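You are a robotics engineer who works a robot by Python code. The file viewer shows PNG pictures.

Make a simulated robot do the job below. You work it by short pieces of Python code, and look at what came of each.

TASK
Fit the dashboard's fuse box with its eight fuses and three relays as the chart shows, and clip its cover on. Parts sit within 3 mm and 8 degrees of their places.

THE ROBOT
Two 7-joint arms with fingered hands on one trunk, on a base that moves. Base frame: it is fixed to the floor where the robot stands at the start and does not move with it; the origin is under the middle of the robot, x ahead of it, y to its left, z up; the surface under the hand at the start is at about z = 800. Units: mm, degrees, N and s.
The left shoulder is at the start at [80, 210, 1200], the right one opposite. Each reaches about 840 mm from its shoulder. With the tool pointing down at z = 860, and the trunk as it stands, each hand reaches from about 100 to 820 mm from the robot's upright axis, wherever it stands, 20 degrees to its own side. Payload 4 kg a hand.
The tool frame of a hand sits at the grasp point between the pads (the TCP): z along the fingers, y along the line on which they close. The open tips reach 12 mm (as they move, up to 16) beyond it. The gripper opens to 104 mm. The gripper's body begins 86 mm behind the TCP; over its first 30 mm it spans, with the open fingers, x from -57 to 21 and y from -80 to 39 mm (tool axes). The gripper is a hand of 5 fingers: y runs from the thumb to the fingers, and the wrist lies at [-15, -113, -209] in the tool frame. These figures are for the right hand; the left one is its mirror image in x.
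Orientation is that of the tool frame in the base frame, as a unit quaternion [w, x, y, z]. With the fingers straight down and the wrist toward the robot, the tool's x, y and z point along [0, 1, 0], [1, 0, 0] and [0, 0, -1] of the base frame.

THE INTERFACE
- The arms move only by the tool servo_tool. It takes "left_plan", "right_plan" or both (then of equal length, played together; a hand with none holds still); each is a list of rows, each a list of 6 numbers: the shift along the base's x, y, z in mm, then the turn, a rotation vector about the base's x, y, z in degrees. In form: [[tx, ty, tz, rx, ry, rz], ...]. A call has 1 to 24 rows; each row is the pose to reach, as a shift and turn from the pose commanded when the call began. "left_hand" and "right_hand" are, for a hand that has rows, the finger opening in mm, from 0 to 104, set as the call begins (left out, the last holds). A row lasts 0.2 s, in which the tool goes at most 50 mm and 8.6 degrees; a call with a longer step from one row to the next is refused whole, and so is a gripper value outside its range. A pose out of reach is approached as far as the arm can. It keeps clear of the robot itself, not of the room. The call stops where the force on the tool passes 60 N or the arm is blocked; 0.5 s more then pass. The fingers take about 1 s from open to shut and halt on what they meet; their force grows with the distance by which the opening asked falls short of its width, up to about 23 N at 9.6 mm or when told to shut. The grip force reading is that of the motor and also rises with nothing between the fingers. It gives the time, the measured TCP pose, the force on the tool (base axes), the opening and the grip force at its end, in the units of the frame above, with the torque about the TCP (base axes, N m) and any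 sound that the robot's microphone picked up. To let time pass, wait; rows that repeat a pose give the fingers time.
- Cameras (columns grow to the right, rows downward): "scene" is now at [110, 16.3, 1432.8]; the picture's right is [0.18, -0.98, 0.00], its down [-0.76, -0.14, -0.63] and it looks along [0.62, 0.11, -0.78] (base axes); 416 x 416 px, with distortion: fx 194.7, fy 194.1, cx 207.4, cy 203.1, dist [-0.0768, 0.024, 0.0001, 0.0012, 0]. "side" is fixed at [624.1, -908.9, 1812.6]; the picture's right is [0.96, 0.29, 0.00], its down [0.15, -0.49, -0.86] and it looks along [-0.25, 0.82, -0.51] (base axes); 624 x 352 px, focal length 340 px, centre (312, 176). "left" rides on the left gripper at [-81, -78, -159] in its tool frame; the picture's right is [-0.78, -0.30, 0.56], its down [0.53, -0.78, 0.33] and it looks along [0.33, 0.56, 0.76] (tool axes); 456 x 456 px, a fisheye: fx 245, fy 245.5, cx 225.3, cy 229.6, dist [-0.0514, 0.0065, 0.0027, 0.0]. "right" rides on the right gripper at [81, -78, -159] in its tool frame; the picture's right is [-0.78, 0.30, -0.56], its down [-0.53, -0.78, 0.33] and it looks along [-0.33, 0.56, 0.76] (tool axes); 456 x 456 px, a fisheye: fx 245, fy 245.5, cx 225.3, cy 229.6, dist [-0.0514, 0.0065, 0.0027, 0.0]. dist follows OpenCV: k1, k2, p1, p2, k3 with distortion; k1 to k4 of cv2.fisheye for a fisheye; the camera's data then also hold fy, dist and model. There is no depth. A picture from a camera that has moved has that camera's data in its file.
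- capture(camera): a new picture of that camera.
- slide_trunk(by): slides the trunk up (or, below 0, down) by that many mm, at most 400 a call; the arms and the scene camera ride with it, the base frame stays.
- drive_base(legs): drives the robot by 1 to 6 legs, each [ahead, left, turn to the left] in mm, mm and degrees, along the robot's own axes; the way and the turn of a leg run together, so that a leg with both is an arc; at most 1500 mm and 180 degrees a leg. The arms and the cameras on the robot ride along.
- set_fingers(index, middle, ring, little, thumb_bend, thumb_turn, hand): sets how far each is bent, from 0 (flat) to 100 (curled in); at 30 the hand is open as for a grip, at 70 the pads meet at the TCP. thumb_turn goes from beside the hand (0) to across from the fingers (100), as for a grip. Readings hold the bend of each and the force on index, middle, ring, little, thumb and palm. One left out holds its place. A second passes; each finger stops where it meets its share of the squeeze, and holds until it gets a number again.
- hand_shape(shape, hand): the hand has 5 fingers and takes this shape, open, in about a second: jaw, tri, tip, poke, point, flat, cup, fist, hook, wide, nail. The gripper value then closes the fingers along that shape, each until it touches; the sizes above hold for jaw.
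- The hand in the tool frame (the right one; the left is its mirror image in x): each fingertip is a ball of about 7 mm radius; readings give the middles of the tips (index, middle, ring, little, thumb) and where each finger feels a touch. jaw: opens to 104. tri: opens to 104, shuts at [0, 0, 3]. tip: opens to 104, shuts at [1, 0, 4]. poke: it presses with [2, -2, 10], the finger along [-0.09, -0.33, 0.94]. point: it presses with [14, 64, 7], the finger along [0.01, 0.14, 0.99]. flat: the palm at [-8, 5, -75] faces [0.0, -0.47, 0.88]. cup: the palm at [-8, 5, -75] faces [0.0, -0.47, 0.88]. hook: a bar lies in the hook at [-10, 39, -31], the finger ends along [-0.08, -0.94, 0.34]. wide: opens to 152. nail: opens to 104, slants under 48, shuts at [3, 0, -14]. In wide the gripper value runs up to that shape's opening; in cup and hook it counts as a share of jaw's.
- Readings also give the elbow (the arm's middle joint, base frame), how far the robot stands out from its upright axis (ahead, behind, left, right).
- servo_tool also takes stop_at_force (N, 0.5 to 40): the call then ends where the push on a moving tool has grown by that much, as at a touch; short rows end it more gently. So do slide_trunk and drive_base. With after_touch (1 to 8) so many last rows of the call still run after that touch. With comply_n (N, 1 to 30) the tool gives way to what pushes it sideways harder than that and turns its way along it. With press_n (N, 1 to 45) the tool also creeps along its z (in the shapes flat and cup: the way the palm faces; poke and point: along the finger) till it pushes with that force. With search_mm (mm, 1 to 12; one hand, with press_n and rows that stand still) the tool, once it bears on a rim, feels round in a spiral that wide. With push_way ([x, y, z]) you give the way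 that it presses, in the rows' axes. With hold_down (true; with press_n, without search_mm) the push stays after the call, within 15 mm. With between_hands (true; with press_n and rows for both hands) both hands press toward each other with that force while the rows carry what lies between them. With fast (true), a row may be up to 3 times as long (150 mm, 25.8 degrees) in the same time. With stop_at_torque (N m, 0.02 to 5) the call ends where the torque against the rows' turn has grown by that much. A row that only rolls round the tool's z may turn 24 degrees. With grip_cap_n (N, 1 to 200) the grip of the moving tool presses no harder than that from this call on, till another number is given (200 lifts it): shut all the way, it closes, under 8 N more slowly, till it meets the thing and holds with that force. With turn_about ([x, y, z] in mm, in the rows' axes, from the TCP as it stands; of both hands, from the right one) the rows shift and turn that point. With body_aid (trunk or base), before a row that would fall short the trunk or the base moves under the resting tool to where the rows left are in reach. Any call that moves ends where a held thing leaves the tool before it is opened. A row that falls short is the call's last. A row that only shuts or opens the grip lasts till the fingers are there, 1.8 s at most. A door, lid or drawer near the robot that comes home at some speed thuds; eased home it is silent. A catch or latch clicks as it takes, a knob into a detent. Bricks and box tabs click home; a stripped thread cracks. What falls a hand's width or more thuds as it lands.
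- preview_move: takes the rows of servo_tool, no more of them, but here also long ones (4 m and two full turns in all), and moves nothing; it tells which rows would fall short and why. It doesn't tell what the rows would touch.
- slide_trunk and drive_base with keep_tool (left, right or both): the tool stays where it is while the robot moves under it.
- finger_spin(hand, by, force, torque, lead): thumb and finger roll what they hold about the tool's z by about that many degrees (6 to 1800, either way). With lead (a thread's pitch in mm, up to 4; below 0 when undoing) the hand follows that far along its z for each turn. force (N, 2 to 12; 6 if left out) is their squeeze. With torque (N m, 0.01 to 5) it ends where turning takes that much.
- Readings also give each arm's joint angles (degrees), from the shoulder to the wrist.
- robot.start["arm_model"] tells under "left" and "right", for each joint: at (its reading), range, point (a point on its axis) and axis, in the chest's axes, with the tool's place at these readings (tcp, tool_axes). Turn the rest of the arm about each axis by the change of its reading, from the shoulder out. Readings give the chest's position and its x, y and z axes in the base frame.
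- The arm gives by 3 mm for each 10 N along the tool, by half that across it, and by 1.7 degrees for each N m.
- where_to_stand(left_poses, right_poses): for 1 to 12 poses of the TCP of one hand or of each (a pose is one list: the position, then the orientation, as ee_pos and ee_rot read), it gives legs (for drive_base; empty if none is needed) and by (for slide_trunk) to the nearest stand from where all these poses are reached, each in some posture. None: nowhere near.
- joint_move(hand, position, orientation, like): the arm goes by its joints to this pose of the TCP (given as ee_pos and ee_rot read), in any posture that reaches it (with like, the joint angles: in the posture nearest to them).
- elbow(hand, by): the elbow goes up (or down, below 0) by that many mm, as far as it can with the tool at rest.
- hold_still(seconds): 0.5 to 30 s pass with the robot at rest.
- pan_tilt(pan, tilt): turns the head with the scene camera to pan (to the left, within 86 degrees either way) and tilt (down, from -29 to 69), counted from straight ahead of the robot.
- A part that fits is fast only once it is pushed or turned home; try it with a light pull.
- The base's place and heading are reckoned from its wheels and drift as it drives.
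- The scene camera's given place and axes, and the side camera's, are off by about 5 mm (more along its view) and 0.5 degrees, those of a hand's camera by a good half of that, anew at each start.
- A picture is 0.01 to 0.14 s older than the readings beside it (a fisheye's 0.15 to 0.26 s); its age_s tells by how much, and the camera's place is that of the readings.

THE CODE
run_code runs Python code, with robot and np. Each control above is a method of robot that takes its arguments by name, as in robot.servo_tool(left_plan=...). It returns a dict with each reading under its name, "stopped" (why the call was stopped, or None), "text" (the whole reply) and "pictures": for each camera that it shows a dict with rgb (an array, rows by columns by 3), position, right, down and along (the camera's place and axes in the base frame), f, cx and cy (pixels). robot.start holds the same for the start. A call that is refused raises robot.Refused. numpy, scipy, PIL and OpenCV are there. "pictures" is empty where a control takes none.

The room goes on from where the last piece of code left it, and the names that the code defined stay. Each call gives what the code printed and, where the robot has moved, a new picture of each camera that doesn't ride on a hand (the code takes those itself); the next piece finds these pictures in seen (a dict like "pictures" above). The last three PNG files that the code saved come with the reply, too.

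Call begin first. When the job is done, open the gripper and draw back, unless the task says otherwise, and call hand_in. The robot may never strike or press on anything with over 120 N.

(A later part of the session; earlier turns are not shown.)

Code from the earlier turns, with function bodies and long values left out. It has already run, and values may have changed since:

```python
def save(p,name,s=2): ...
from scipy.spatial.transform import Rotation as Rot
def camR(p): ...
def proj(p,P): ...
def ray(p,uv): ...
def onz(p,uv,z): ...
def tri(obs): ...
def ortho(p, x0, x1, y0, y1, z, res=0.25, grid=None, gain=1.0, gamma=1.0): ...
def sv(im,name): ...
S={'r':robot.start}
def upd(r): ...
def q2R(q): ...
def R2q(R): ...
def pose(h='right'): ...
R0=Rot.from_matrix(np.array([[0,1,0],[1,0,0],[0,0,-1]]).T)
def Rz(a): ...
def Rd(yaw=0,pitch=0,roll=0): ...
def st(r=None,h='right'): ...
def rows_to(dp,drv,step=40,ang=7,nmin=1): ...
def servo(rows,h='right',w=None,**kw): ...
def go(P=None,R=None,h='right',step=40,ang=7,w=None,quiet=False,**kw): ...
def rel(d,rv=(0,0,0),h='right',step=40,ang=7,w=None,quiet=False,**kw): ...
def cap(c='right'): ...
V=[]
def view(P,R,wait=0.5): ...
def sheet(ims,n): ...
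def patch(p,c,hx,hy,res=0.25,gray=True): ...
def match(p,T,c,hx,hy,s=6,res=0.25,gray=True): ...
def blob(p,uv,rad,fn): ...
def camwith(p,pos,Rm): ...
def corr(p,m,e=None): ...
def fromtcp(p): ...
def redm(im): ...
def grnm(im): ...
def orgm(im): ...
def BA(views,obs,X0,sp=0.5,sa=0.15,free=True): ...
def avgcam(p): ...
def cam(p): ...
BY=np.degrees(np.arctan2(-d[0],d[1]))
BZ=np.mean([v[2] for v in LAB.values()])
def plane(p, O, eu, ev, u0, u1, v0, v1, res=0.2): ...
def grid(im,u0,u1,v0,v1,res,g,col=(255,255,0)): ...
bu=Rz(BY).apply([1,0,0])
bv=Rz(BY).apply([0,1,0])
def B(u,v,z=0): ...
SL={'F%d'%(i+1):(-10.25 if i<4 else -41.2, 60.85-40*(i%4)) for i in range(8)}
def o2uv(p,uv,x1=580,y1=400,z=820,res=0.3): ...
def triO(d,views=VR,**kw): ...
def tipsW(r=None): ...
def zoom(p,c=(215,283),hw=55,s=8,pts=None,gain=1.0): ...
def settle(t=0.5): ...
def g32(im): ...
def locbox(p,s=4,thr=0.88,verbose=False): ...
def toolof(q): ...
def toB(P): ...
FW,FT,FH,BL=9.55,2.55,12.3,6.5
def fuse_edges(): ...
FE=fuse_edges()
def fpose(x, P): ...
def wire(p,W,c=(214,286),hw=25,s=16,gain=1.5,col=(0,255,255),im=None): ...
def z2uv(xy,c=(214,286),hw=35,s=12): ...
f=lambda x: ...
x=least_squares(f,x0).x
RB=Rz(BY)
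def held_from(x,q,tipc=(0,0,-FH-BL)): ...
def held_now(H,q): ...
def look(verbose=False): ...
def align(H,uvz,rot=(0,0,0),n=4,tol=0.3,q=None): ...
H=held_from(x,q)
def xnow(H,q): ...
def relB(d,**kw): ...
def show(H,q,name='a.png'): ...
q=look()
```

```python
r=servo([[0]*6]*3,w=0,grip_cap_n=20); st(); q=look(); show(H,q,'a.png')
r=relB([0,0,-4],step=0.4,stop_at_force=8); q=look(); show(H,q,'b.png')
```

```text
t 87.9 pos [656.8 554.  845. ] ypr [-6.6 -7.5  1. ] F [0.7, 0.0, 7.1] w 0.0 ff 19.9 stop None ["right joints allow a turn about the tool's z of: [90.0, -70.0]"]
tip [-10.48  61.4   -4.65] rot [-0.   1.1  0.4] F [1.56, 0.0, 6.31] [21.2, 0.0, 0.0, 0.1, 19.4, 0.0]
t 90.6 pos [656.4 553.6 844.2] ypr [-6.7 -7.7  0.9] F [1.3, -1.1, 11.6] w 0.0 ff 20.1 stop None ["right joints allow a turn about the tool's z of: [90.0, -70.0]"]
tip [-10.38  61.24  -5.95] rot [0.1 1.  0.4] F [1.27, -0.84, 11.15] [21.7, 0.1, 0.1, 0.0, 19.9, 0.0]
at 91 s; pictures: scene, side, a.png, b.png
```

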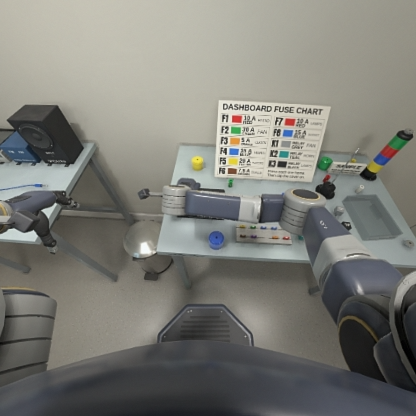

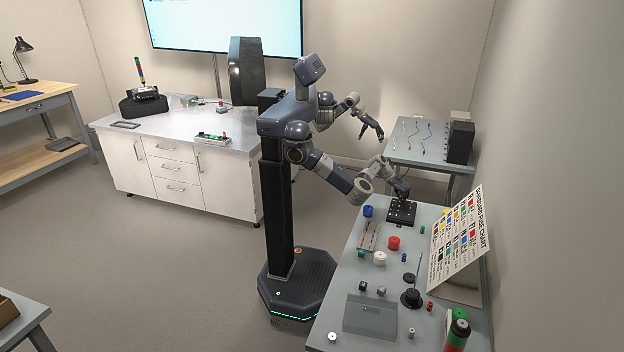

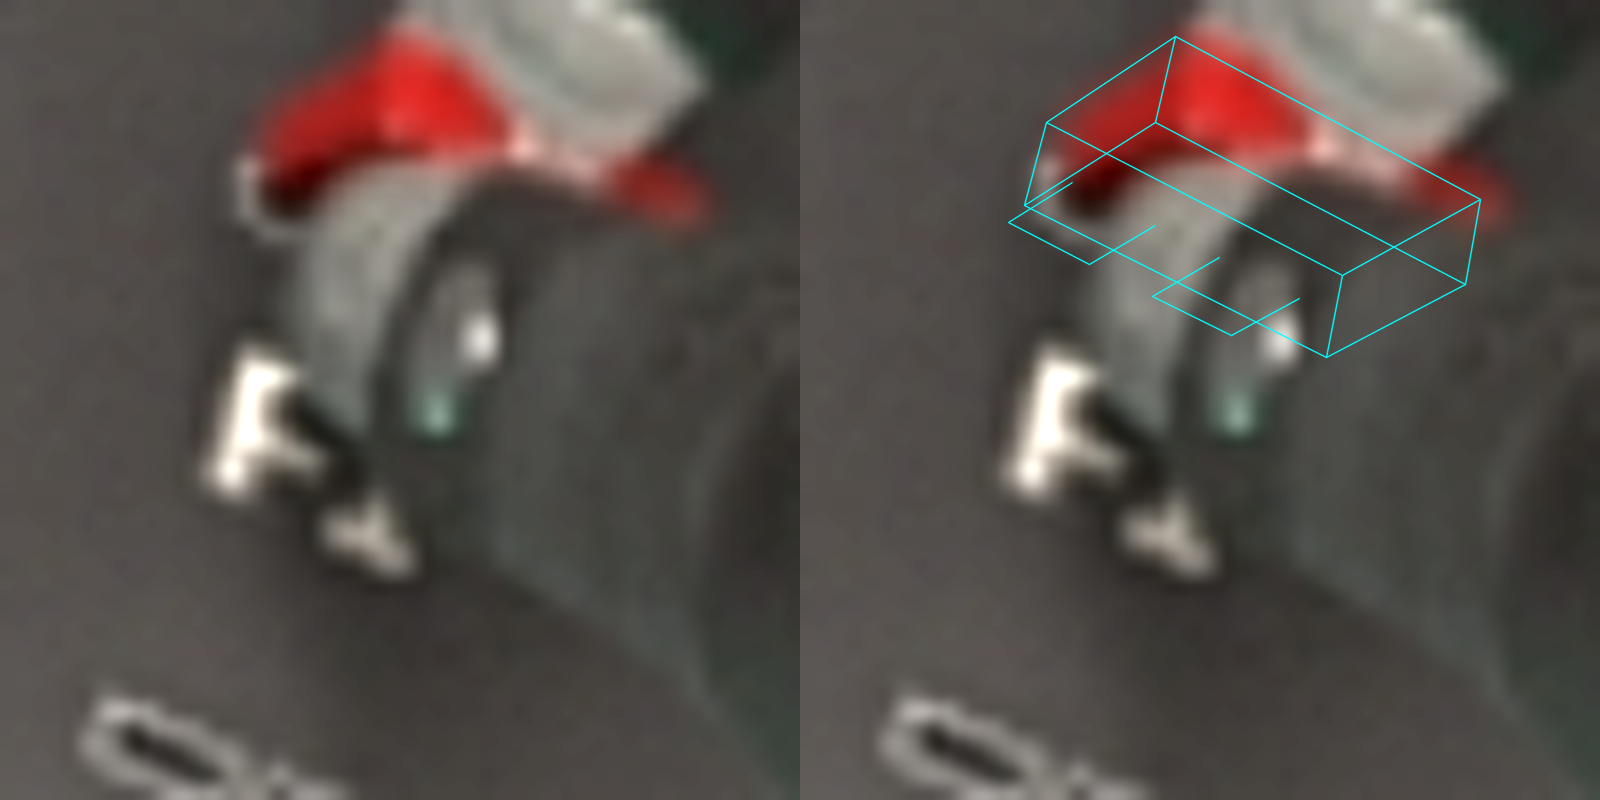

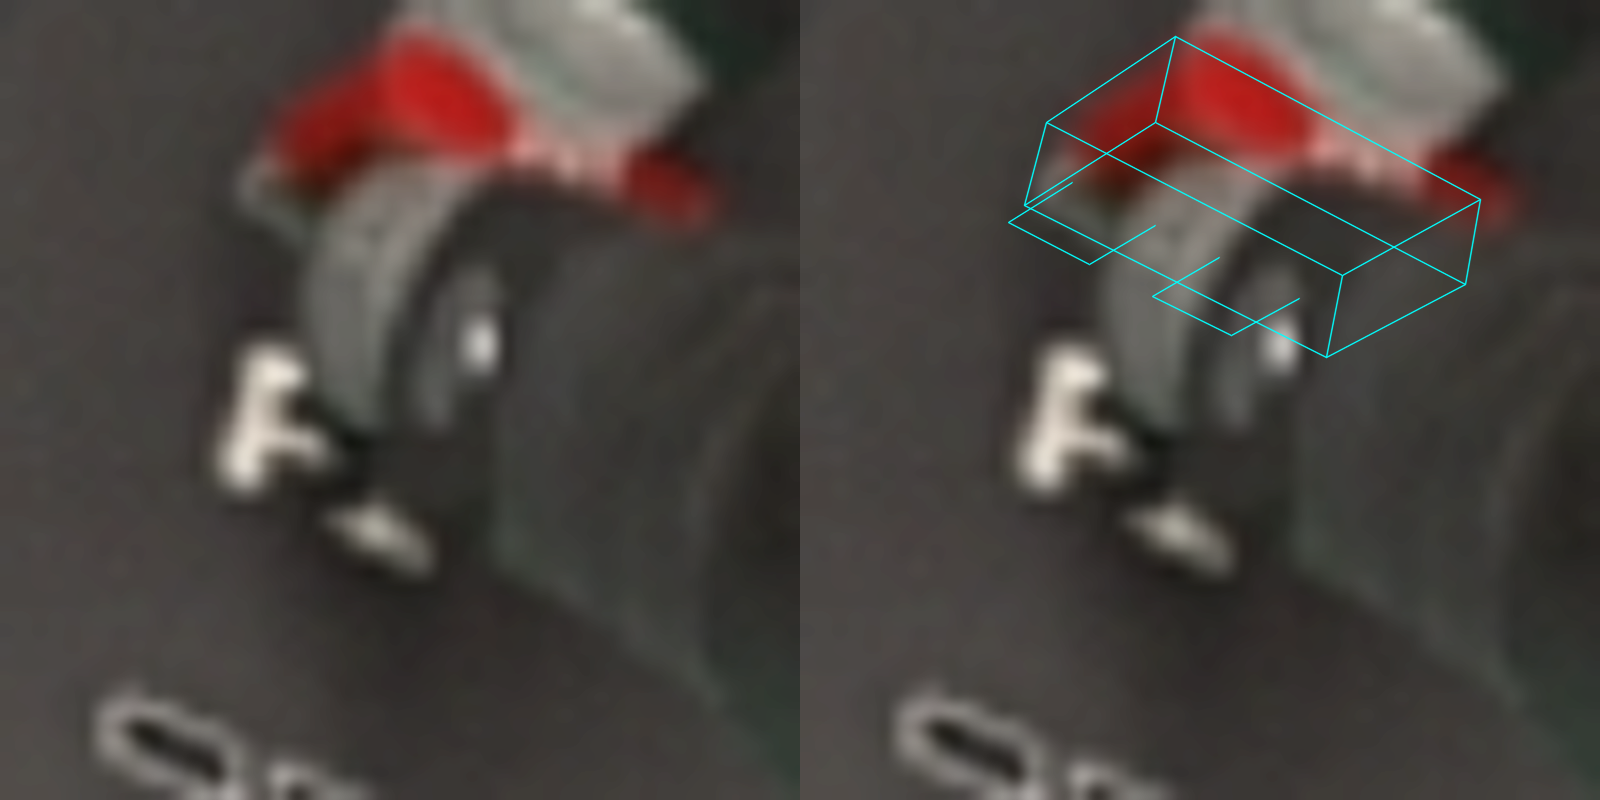

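```python
relB([0,0,3.5],step=1.5)
r=servo([[0]*6]*3,w=14); st()
q1=look(); relB([0,0,25],step=8); q2=look()
go(B(10,20,50),Rd(BY)); q3=look()
xs=np.r_[SL['F1'],FH,0,0,0]
def fview(q,xs,hw=18,s=14,gain=1.5):
    c=proj(q,fpose(xs,[0,0,-6]))[0]; return np.vstack([zoom(q,c,hw,s,gain=gain),wire(q,fpose(xs,FE[:12]),c,hw,s,gain)])
sv(np.hstack([fview(k,xs) for k in (q1,q2,q3)]),'a.png')
```

```text
t 91.9 pos [656.3 553.5 844.5] ypr [-6.6 -7.5  0.8] F [1.9, -0.8, 5.9] w 0.0 ff 20.1 stop None ["right joints allow a turn about the tool's z of: [90.0, -70.0]"]
t 94.2 pos [655.3 553.2 844.9] ypr [-6.6 -7.3  0.9] F [0.3, 0.0, 0.3] w 14.1 ff 0.0 stop None ["right joints allow a turn about the tool's z of: [90.0, -70.0]"]
t 95.7 pos [655.1 553.6 867. ] ypr [-6.6 -7.3  0.9] F [0.2, 0.0, -0.1] w 14.1 ff 0.1 stop None ["right joints allow a turn about the tool's z of: [100.0, -170.0]"]
t 97.9 pos [673.9 512.1 881. ] ypr [-3.6 -0.2  0. ] F [0.1, -0.1, -0.2] w 14.1 ff 0.0 stop None ["right joints allow a turn about the tool's z of: [100.0, -140.0]"]
at 98 s; pictures: scene, side, a.png
```

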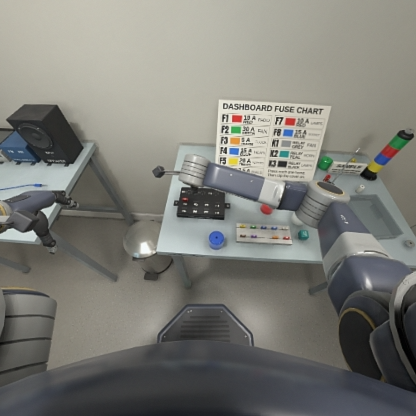

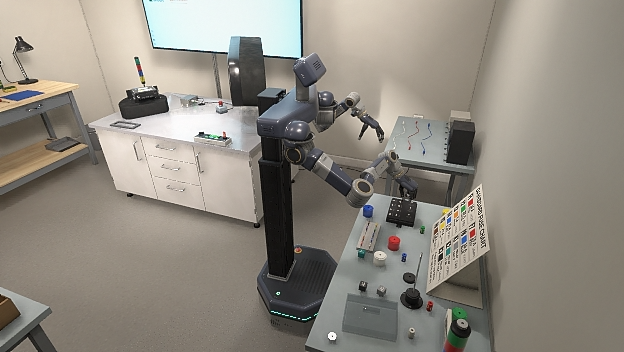

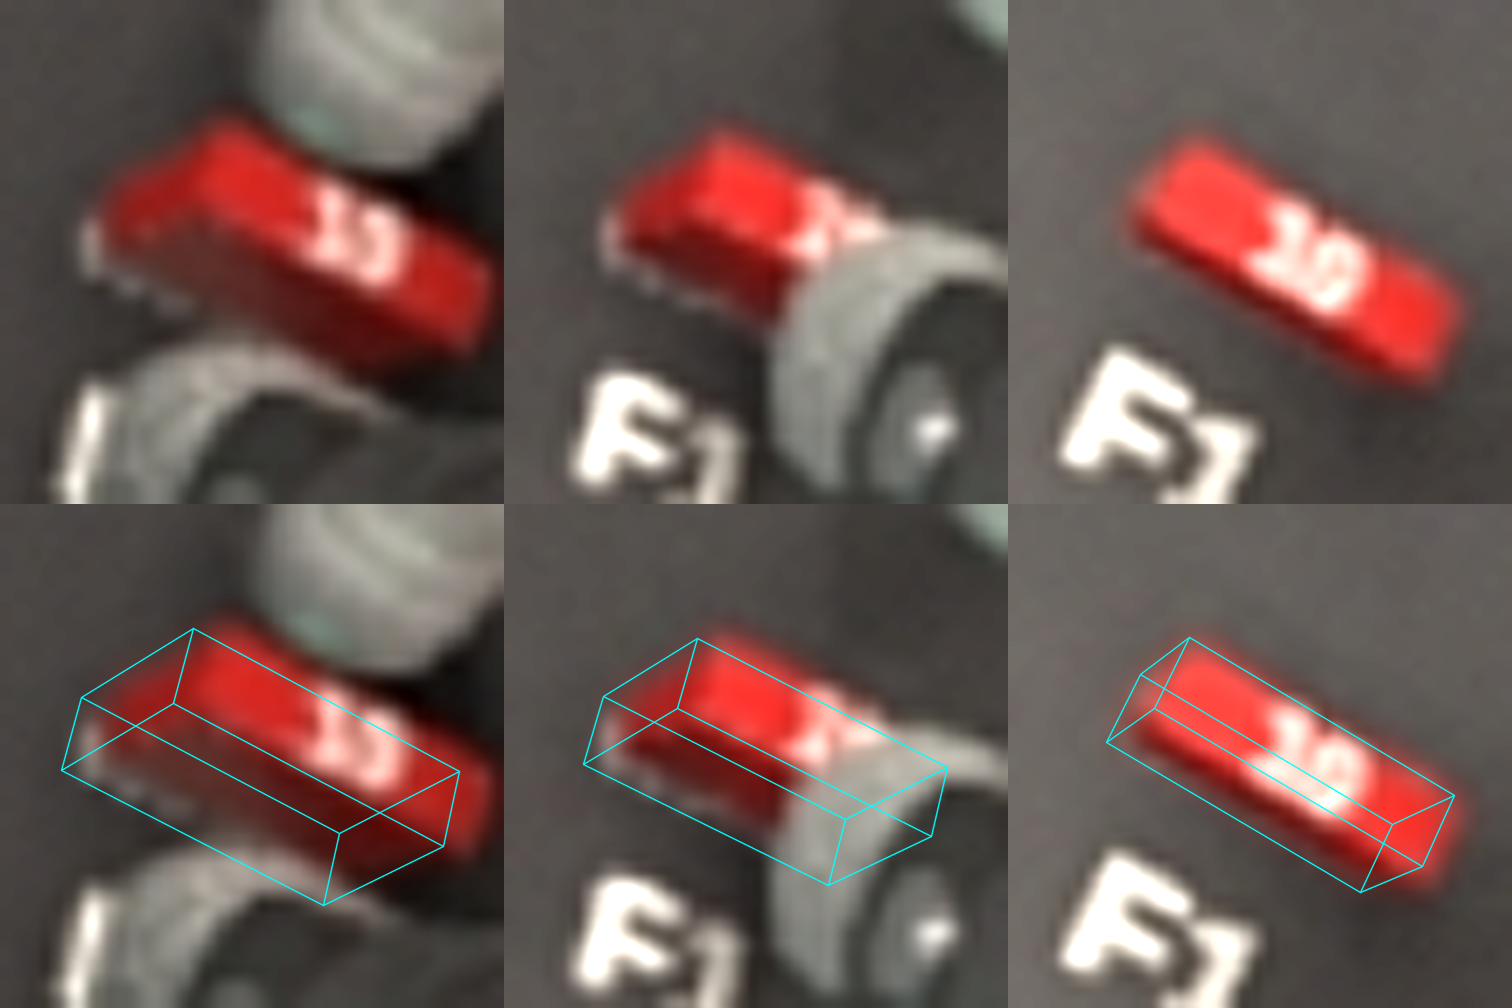

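```python
def fv2uv(q,xs,xy,hw=18,s=14): return z2uv(xy,proj(q,fpose(xs,[0,0,-6]))[0],hw,s)
Xt,e=tri([(q1,fv2uv(q1,xs,(357,235))),(q3,fv2uv(q3,xs,(300,258)))]); print(toB(Xt).round(2),e)
r=upd(robot.hand_shape(shape='poke',hand='right')); print(r['right_fingertips'],r['right_bend']); st()
go(B(SL['F1'][0]+2,SL['F1'][1]-2,34),Rd(BY)); q=look(True)
T,Rt=toolof(q); tip=T+Rt.apply(S['r']['right_fingertips'][0]); print(toB(tip).round(2))
sv(zoom(q,hw=45,s=10,pts=[tip,Xt],gain=1.4),'a.png')
```

```text
[-12.32  61.36  17.35] [array([-0.05, -0.12]), array([0.03, 0.12])]
[[1.8, 3.1, 4.0], [-9.7, -3.2, -44.5], [-24.9, -7.2, -49.9], [-38.7, -9.1, -55.9], [12.4, -0.8, -36.8]] [69.0, 91.0, 92.0, 92.0, 100.0, 92.0]
t 100.0 pos [673.8 512.1 881. ] ypr [-3.6 -0.2  0. ] F [-0.4, 0.3, -0.1] w 0.0 ff 0.0 stop None 
t 101.2 pos [661.6 552.1 865.5] ypr [-3.8 -0.  -0.2] F [0.3, -0.6, 0.0] w 0.0 ff 0.1 stop None ["right joints allow a turn about the tool's z of: [80.0, -140.0]"]
labels 7 e [ 0.74 -0.35 -0.02  0.   -0.02 -0.02] rms 0.03
[-6.84 61.36 30.08]
at 102 s; pictures: scene, side, a.png
```

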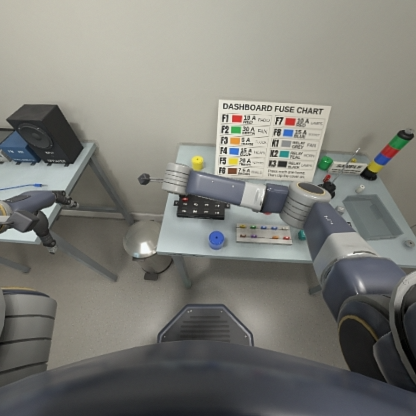

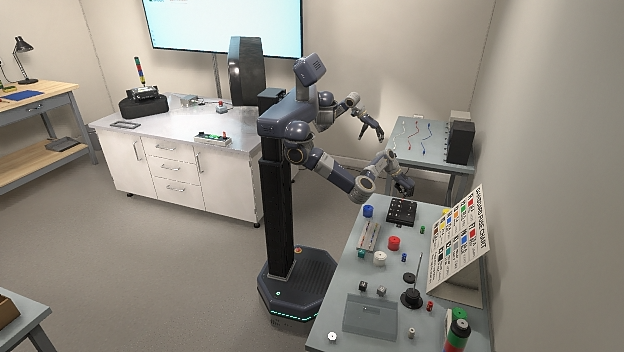

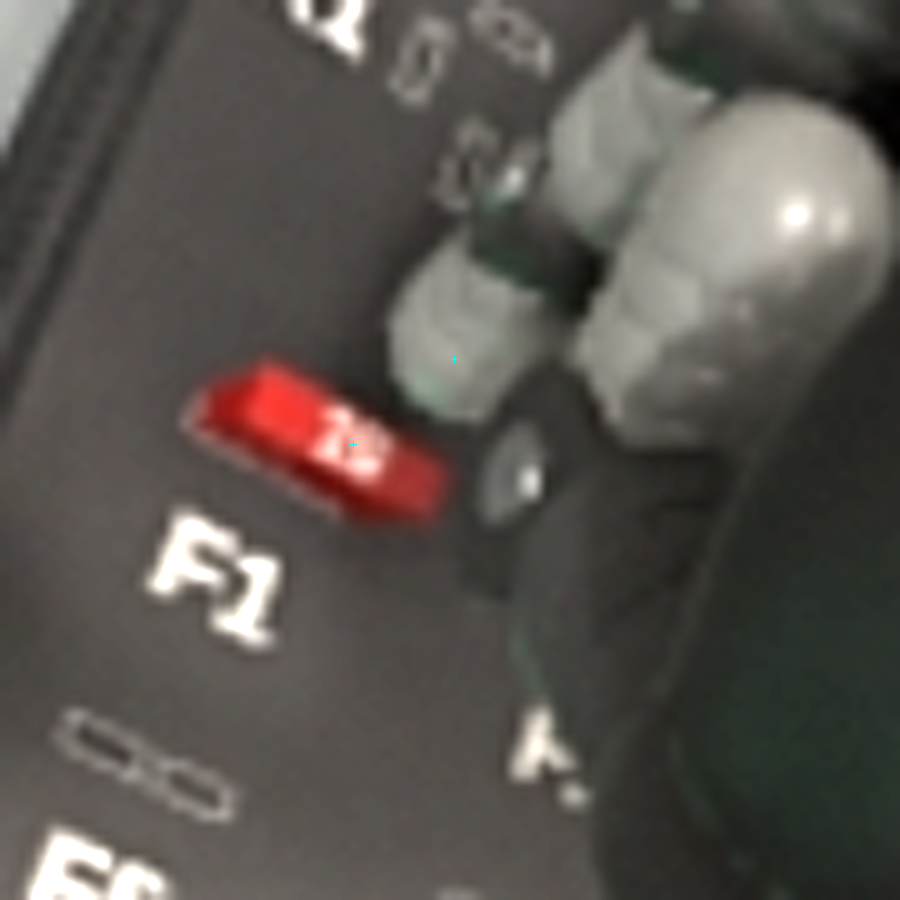

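```python
Xt,e=tri([(q1,fv2uv(q1,xs,(357,235))),(q3,fv2uv(q3,xs,(300,258))),(q,z2uv((353,444),(215,283),45,10))]); print(toB(Xt).round(2),e)
HP=(np.array([1.8,3.1,4.0]),R0.inv()*Rot.identity())
def poke_at(u,v,z,pitch=-15,**kw): return align(HP,(u,v,z),rot=(0,pitch,0),**kw)
q=poke_at(-11.3,60.9,27.5,q=q,n=3,tol=0.5)
def pshow(q,name=None,hw=30,s=12):
    T,Rt=toolof(q); tip=T+Rt.apply(HP[0]); print('ball',toB(tip).round(2),'F',S['r'].get('right_mean force'),S['r']['right_finger forces'][0],S['r']['right_fingertips'][0])
    im=zoom(q,(216,282),hw,s,pts=[tip],gain=1.4)
    if name: sv(im,name)
    return im
a=pshow(q)
relB([0,0,-7],step=0.7,stop_at_force=2.5); q=look(); b=pshow(q); sv(np.hstack([a,b]),'a.png')
```

```text
[-12.33  61.37  17.34] [array([-0.06, -0.11]), array([0.02, 0.13]), array([ 0.03, -0.02])]
 tip [-3.04 60.05 29.89] rot [-0.1 -0.1 -0.1] n 7 F [-0.11, 0.18, -0.59]
 tip [-11.73  62.32  26.76] rot [  0.2 -14.7  -0.1] n 7 F [-0.35, -0.18, -0.38]
 tip [-10.64  60.83  27.7 ] rot [  0.2 -14.6  -0.1] n 7 F [0.04, 0.19, -0.13]
 tip [-11.69  60.61  27.82] rot [  0.2 -14.6  -0.1] n 7 F [0.13, 0.34, -0.03]
ball [-11.69  60.61  27.82] F [0.13, 0.34, -0.03] 0.0 [3.1, -0.7, 3.8]
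t 108.0 pos [652.4 553.1 856.7] ypr [ -3.9 -14.6   0.2] F [-0.2, 0.4, 0.8] w 0.0 ff 0.1 stop None ["right joints allow a turn about the tool's z of: [120.0, -70.0]"]
ball [-12.03  60.69  21.29] F [0.11, -0.17, 1.09] 1.5 [2.0, 0.3, 3.2]
at 109 s; pictures: scene, side, a.png
```

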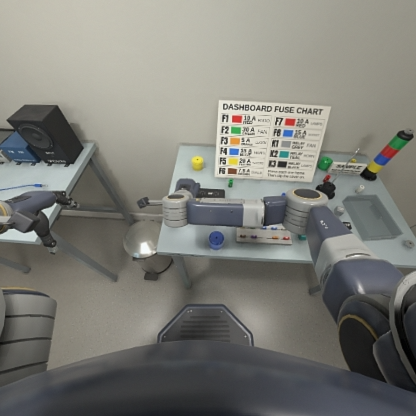

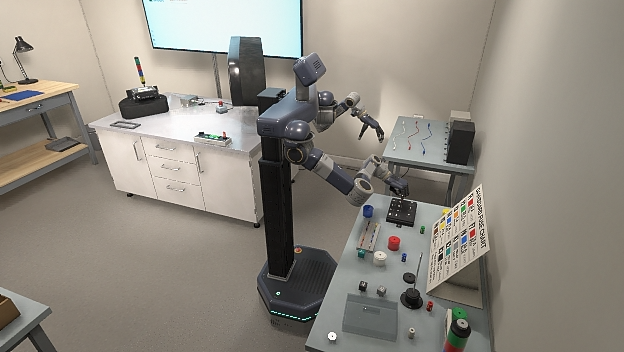

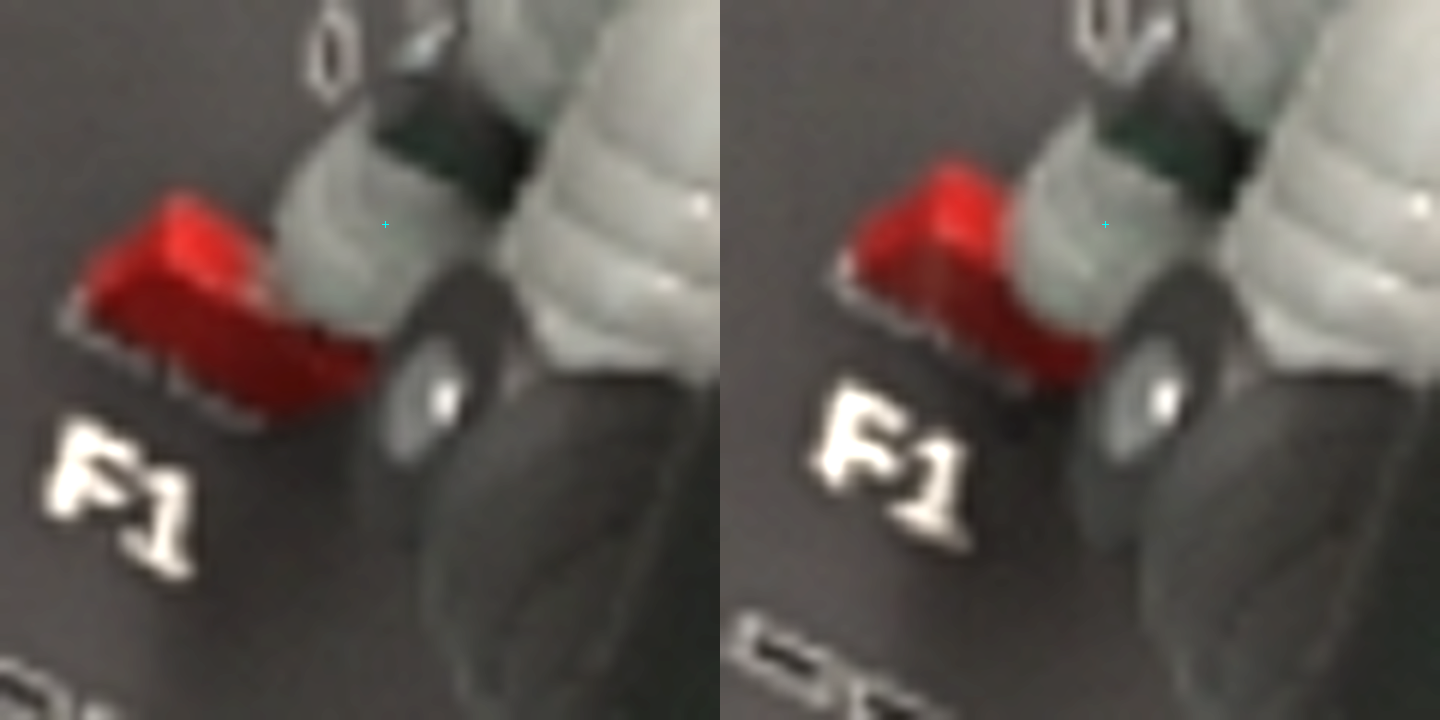

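```python
qa=q
for z in (13,15,17): print(z,toB(onz(qa,z2uv((235,158),(216,282),30,12),BZ+z)).round(2))
relB([0,0,14],step=5); qb=look(); b=pshow(qb)
go(B(25,15,50),Rd(BY)); qc=look()
sv(np.hstack([fview(k,xs) for k in (qa,qb,qc)]),'a.png')
```

```text
13 [-6.63 68.79 13.  ]
15 [-8.37 69.75 15.  ]
17 [-10.11  70.71  17.  ]
t 109.4 pos [651.8 553.  869.6] ypr [ -4.  -14.5   0.3] F [0.4, -0.4, 0.0] w 0.0 ff 0.0 stop None ["right joints allow a turn about the tool's z of: [120.0, -70.0]"]
ball [-11.7   60.75  34.91] F [0.19, 0.19, 0.2] 0.0 [2.0, 0.3, 3.2]
t 111.1 pos [690.5 506.3 881.3] ypr [-3.7 -0.2 -0.2] F [0.6, -0.1, 0.4] w 0.0 ff 0.0 stop None ["right joints allow a turn about the tool's z of: [90.0, -140.0]"]
at 112 s; pictures: scene, side, a.png
```

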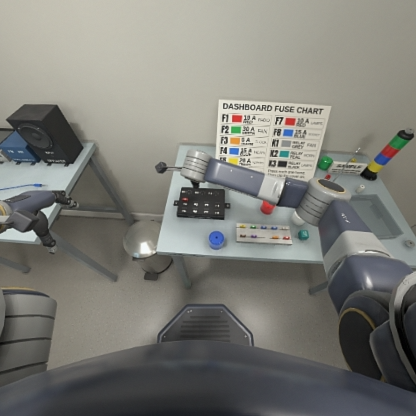

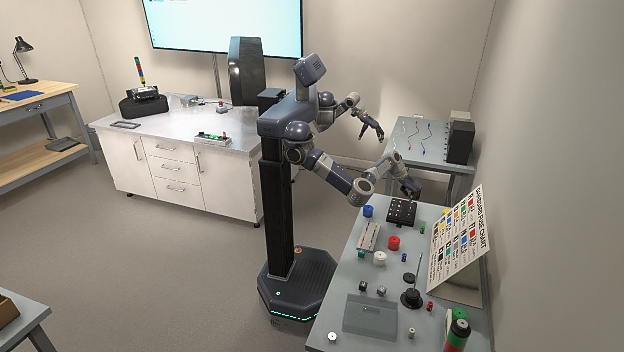

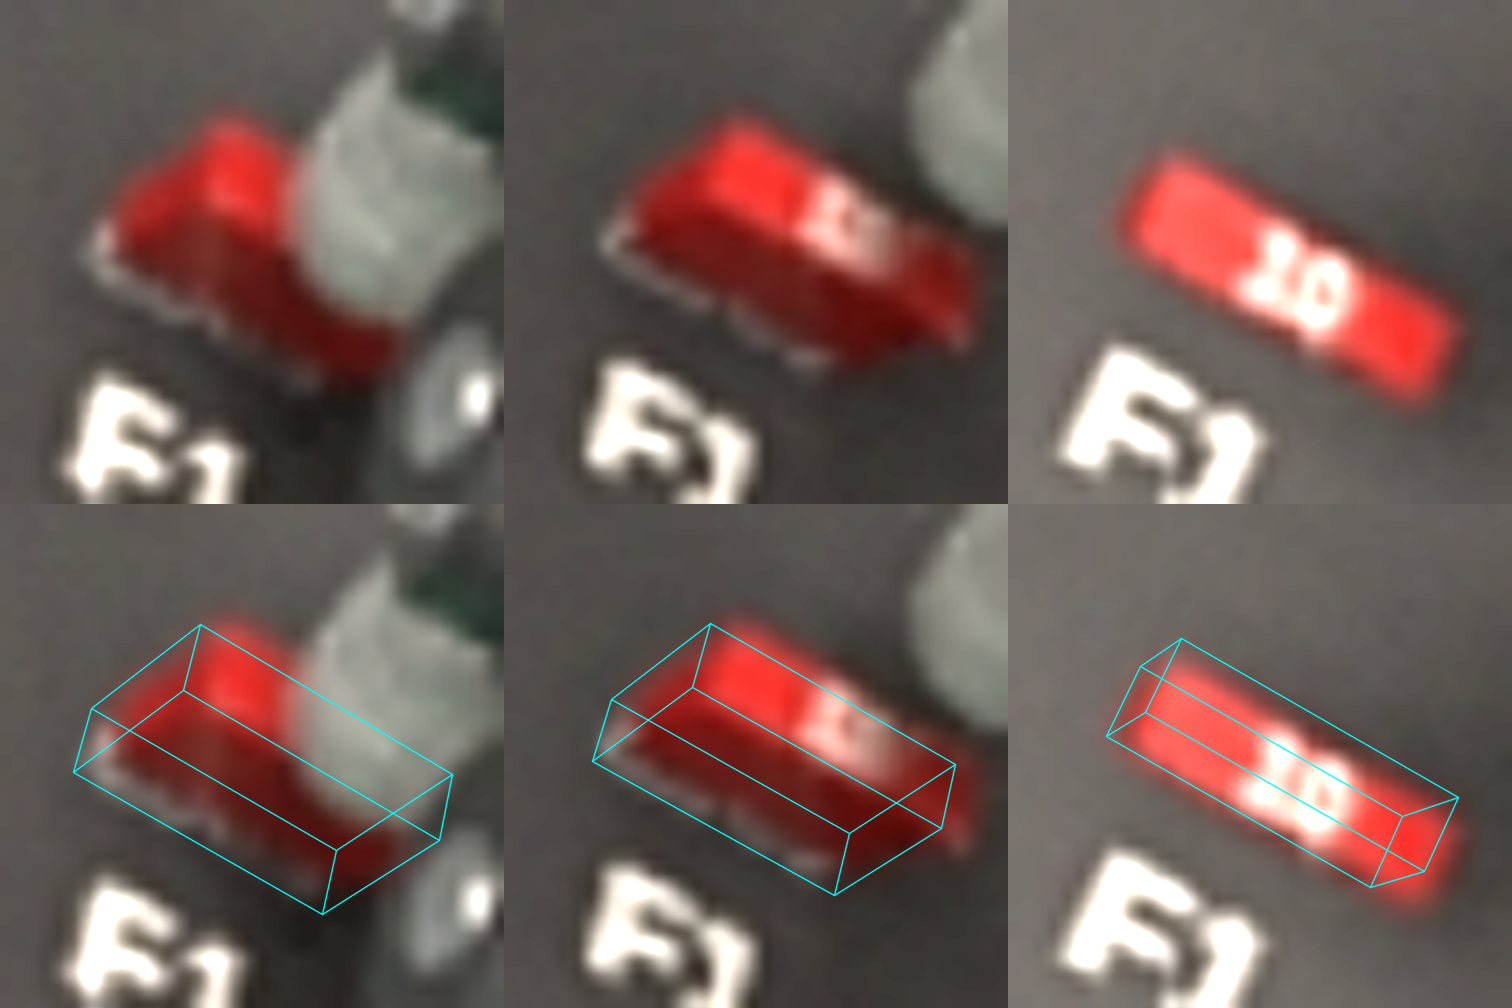

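```python
Xt,e=tri([(qb,fv2uv(qb,xs,(342,226))),(qc,fv2uv(qc,xs,(289,283)))]); print(toB(Xt).round(2),e)
HP=(np.array([2.0,0.6,3.6]),R0.inv()*Rot.identity())
q=poke_at(-11.0,60.9,32,q=qc,n=1,tol=0.5); q=poke_at(-11.0,60.9,25.5,q=q,n=2,tol=0.6)
a=pshow(q)
relB([0,0,-7],step=0.7,stop_at_force=5); q=look(); b=pshow(q)
relB([0,0,-6],step=0.5,stop_at_force=9); q=look(); c=pshow(q)
sv(np.hstack([a,b,c])[:,::1],'a.png')
```

```text
[-12.88  61.27  16.35] [array([0.15, 0.19]), array([-0.14, -0.22])]
 tip [25.96 16.83 46.47] rot [-0.2 -0.3 -0. ] n 10 F [-0.53, 0.38, 0.03]
 tip [-10.38  61.13  32.53] rot [  0.2 -14.9   0.1] n 7 F [0.07, -0.3, 0.29]
 tip [-10.38  61.13  32.53] rot [  0.2 -14.9   0.1] n 7 F [0.07, -0.3, 0.29]
 tip [-12.01  61.63  25.2 ] rot [  0.2 -14.9   0.1] n 7 F [0.57, 0.13, -0.13]
 tip [-10.4   60.25  25.88] rot [  0.2 -14.9   0.1] n 7 F [0.21, 0.11, -0.03]
ball [-10.4   60.25  25.88] F [0.21, 0.11, -0.03] 0.0 [2.0, 0.3, 3.2]
t 118.7 pos [655.8 551.2 855.5] ypr [ -3.6 -14.8   0.1] F [0.4, 0.8, 3.9] w 0.0 ff 0.1 stop None ["right joints allow a turn about the tool's z of: [120.0, -70.0]"]
ball [-10.65  60.03  20.4 ] F [-0.05, -0.16, 3.52] 3.2 [2.0, -0.1, 3.9]
t 122.1 pos [655.9 550.8 848.7] ypr [ -3.6 -14.7   0.1] F [-0.7, 0.8, -0.7] w 0.0 ff 0.1 stop None ["right joints allow a turn about the tool's z of: [120.0, -70.0]"]
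ball [-10.79  59.99  12.82] F [0.28, 0.06, -0.05] 0.1 [2.0, -0.1, 3.9]
at 123 s; pictures: scene, side
```

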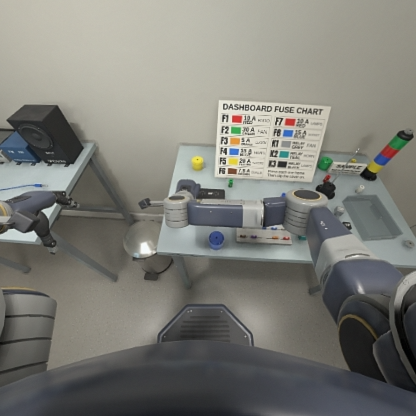

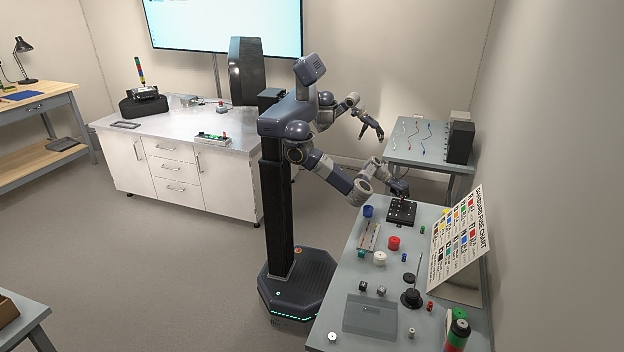

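```python
sv(np.hstack([a,b,c]),'p1.png'); save(q,'p2.png',2)
```

```text
at 123 s; pictures: p2.png
```

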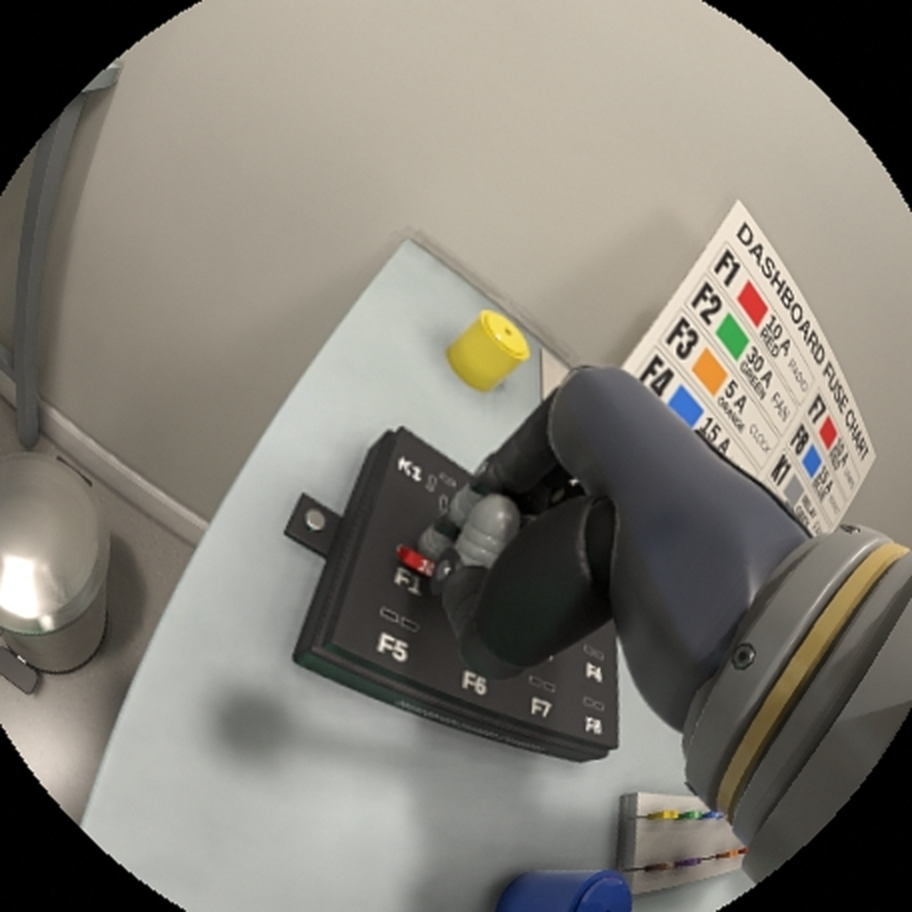

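```python
sv(np.hstack([b,c]),'a.png')
qd=q
sv(np.hstack([fview(qd,xs,s=20)]),'b.png')
```

```text
at 123 s; pictures: a.png, b.png
```

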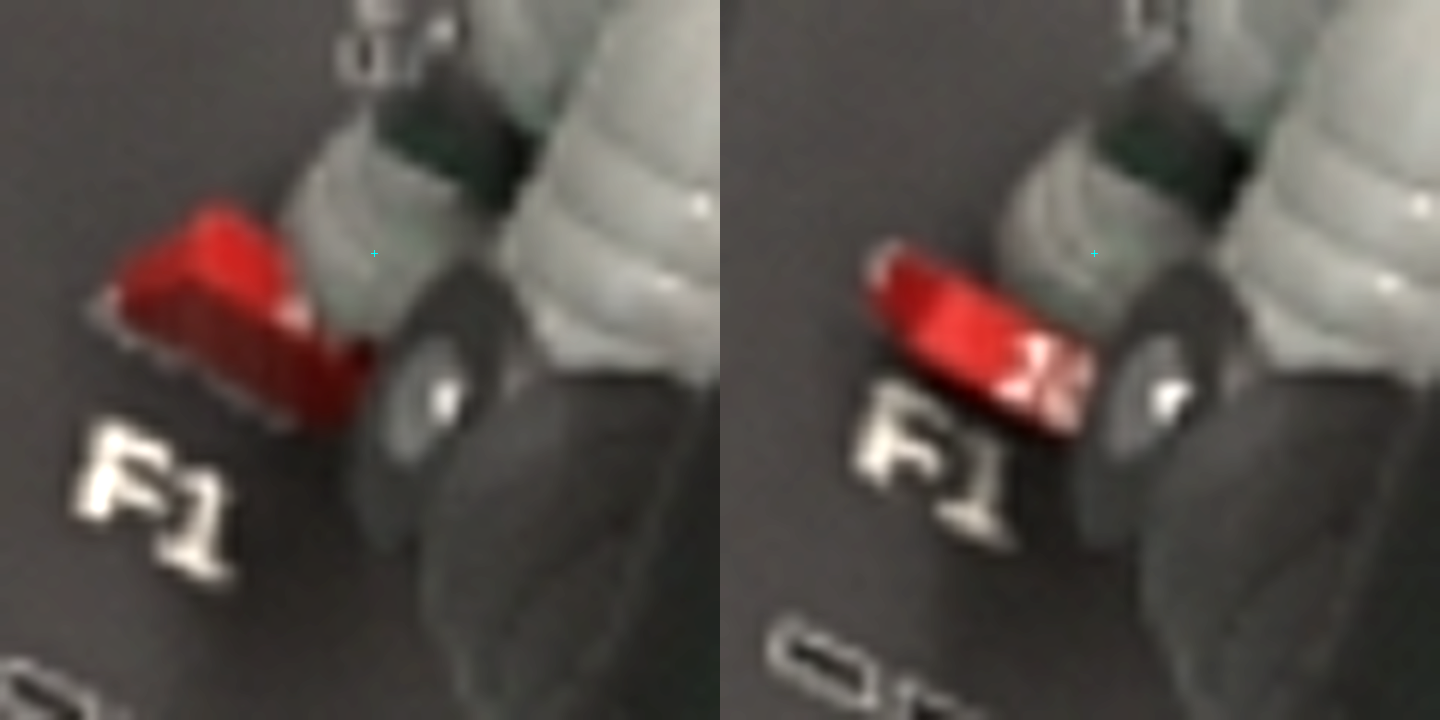

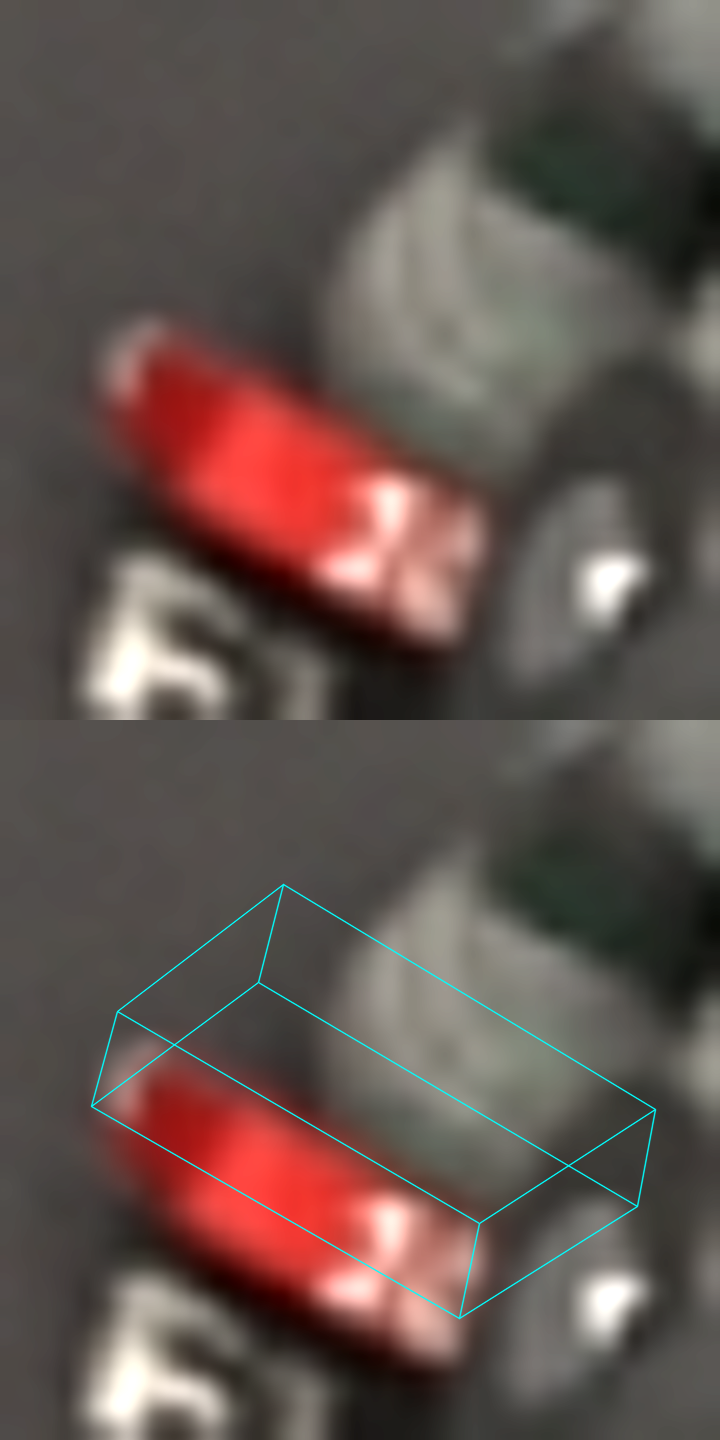

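```python
relB([3,0,2],step=1.5); relB([4,0,25],step=6); qe=look()
go(B(25,15,50),Rd(BY)); qf=look()
sv(np.hstack([fview(k,xs) for k in (qd,qe,qf)]),'a.png')
```

```text
t 123.3 pos [658.3 550.9 850.6] ypr [ -3.6 -14.7   0.1] F [0.2, -0.3, -0.6] w 0.0 ff 0.1 stop None ["right joints allow a turn about the tool's z of: [120.0, -70.0]"]
t 124.7 pos [662.2 551.  874.4] ypr [ -3.6 -14.7   0.1] F [-0.4, 0.3, -0.1] w 0.0 ff 0.0 stop None ["right joints allow a turn about the tool's z of: [120.0, -70.0]"]
t 126.3 pos [689.4 507.  880.9] ypr [-3.7 -0.2  0.1] F [-0.2, -0.4, 0.0] w 0.0 ff 0.2 stop None ["right joints allow a turn about the tool's z of: [90.0, -140.0]"]
at 127 s; pictures: scene, side, a.png
```

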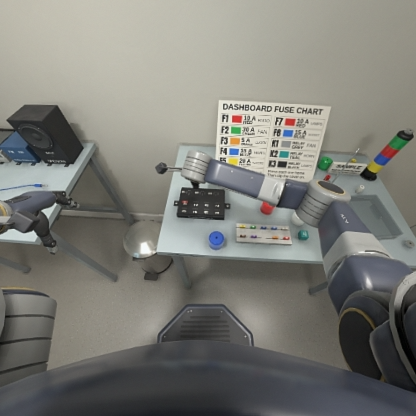

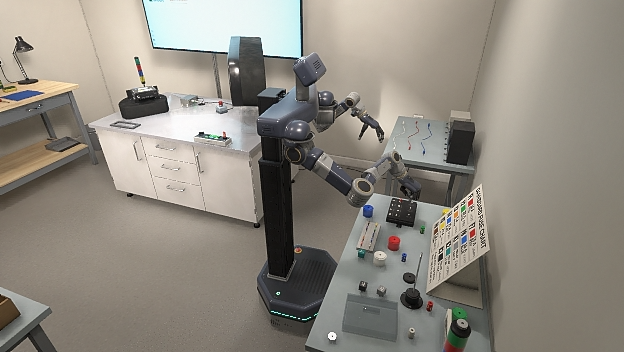

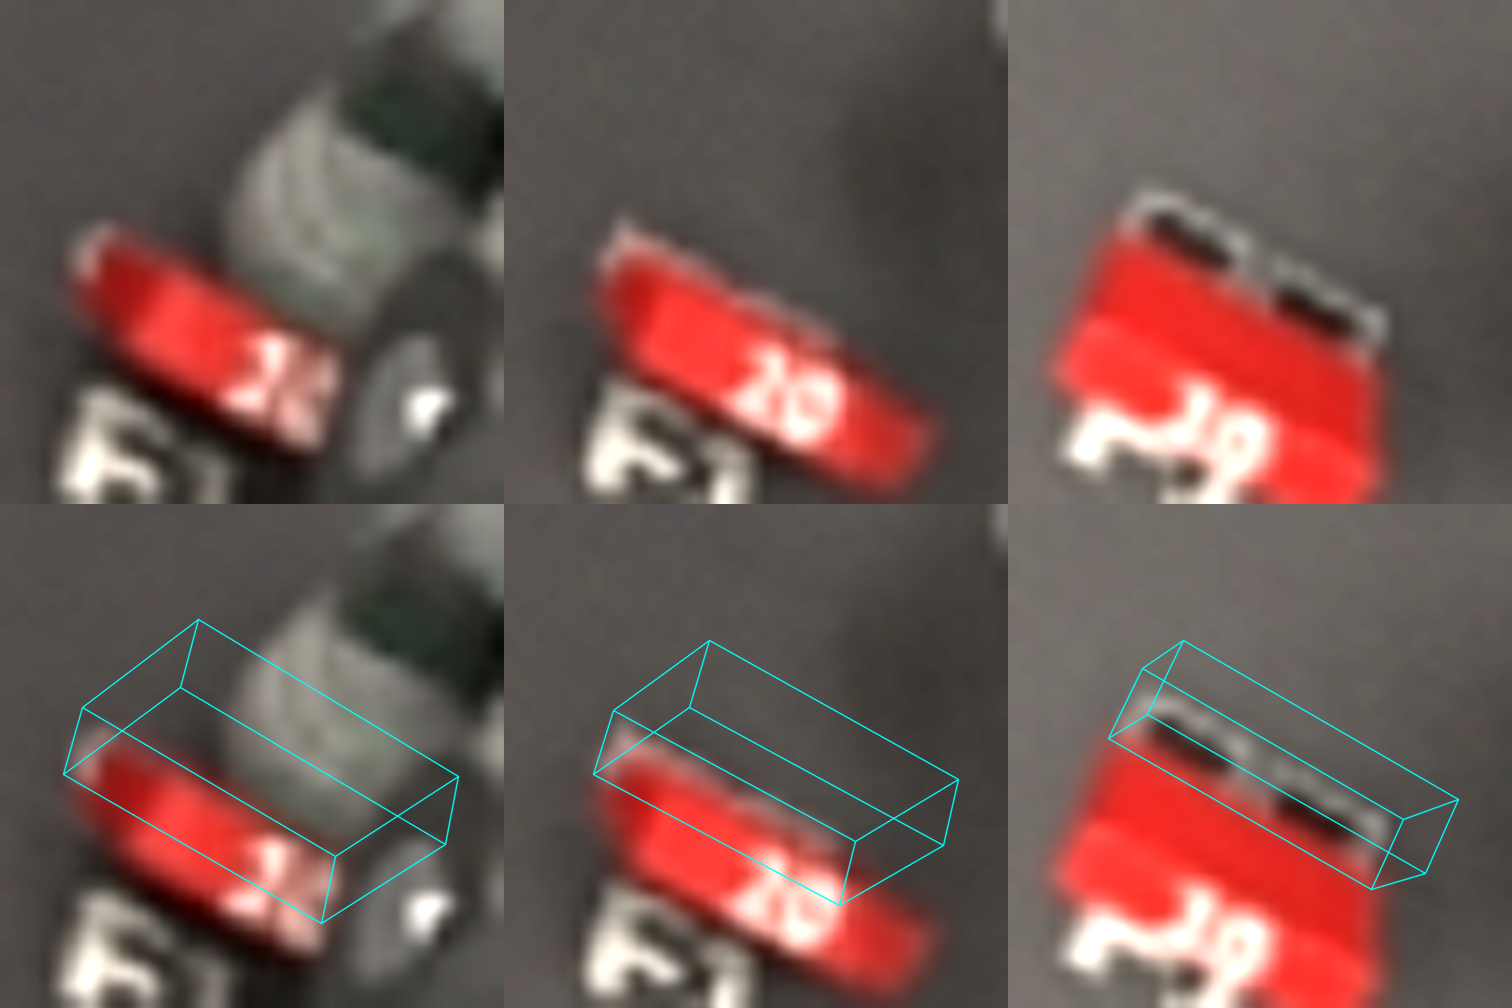

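```python
Xt,e=tri([(qe,fv2uv(qe,xs,(286,395))),(qf,fv2uv(qf,xs,(214,428)))]); print(toB(Xt).round(2),e)
sv(ortho(cam(V[0]),420,1020,300,700,801,res=0.7,grid=50),'a.png')
CL=np.array([[-0.776,-0.296,0.557],[0.535,-0.777,0.332],[0.335,0.555,0.761]]); U,_,Vt=np.linalg.svd(CL); CL=U@Vt
CLP=np.array([-81,-78,-159.])
hp=np.array([[x,y,z] for x in (-28,58) for y in (-52,41) for z in (-12,-70,-129)]+[[15,-113,-209]],float)
best=[]
rng=np.random.default_rng(0)
tgt=B(-20,20,8)
for R in Rot.random(60000,random_state=1):
    Rm=R.as_matrix(); d=(-bv*0.985+np.array([0,0,-0.17]))
    c=CL@(Rm.T@d); th=np.degrees(np.arccos(c[2])); ph=np.degrees(np.arctan2(c[1],c[0]))
    if th>47 or th<15 or not(-130<ph<60): continue
    for D in range(140,330,10):
        C=tgt-d*D; T=C-Rm@CLP; W=T+hp@Rm.T
        if ((W[:,1]<665)&(W[:,2]<1130)).any(): continue
        w=W[-1]
        if w[1]<730: continue
        ds=np.linalg.norm(w-[212,690,1195])
        if ds<570: best.append((D,ds,th,ph,T,R,w)); 
        break
best.sort(key=lambda b:b[0]+0.1*b[1])
for b in best[:12]: print(b[0],round(b[1]),round(b[2]),round(b[3]),b[4].round(),b[5].as_matrix().T.round(2).tolist(),b[6].round())
```

```text
[-22.31  61.04  13.25] [array([-0., -0.]), array([0., 0.])]
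270 536 46 1 [594. 670. 740.] [[-0.67, 0.46, -0.59], [0.63, -0.08, -0.77], [-0.4, -0.88, -0.24]] [597. 871. 868.]
270 537 46 -9 [557. 676. 759.] [[-0.72, 0.52, -0.46], [0.46, -0.15, -0.88], [-0.52, -0.84, -0.13]] [604. 877. 879.]
270 540 46 13 [641. 666. 729.] [[-0.57, 0.39, -0.72], [0.79, 0.01, -0.62], [-0.24, -0.92, -0.31]] [593. 863. 853.]
280 497 47 3 [515. 667. 860.] [[-0.87, 0.31, 0.39], [-0.4, 0.05, -0.92], [-0.3, -0.95, 0.08]] [609. 865. 953.]
280 498 45 13 [565. 672. 767.] [[-0.92, 0.32, -0.23], [0.27, 0.09, -0.96], [-0.28, -0.94, -0.17]] [580. 864. 907.]
280 500 47 0 [516. 671. 843.] [[-0.9, 0.35, 0.24], [-0.25, 0.02, -0.97], [-0.35, -0.93, 0.07]] [603. 870. 940.]
280 501 47 12 [562. 677. 765.] [[-0.91, 0.35, -0.23], [0.28, 0.1, -0.96], [-0.31, -0.93, -0.18]] [582. 866. 908.]
280 501 45 18 [587. 670. 754.] [[-0.89, 0.29, -0.36], [0.4, 0.11, -0.91], [-0.23, -0.95, -0.21]] [576. 861. 896.]
280 502 46 -2 [514. 665. 880.] [[-0.84, 0.33, 0.44], [-0.47, -0.01, -0.88], [-0.28, -0.94, 0.16]] [614. 869. 952.]
280 502 45 1 [529. 670. 813.] [[-0.93, 0.37, 0.02], [-0.02, -0.01, -1.0], [-0.37, -0.93, 0.02]] [593. 871. 923.]
280 504 45 -4 [518. 668. 843.] [[-0.91, 0.37, 0.17], [-0.2, -0.05, -0.98], [-0.35, -0.93, 0.12]] [601. 873. 932.]
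280 506 47 21 [605. 674. 742.] [[-0.84, 0.3, -0.45], [0.51, 0.14, -0.85], [-0.19, -0.95, -0.26]] [575. 860. 887.]
at 127 s; pictures: a.png
```

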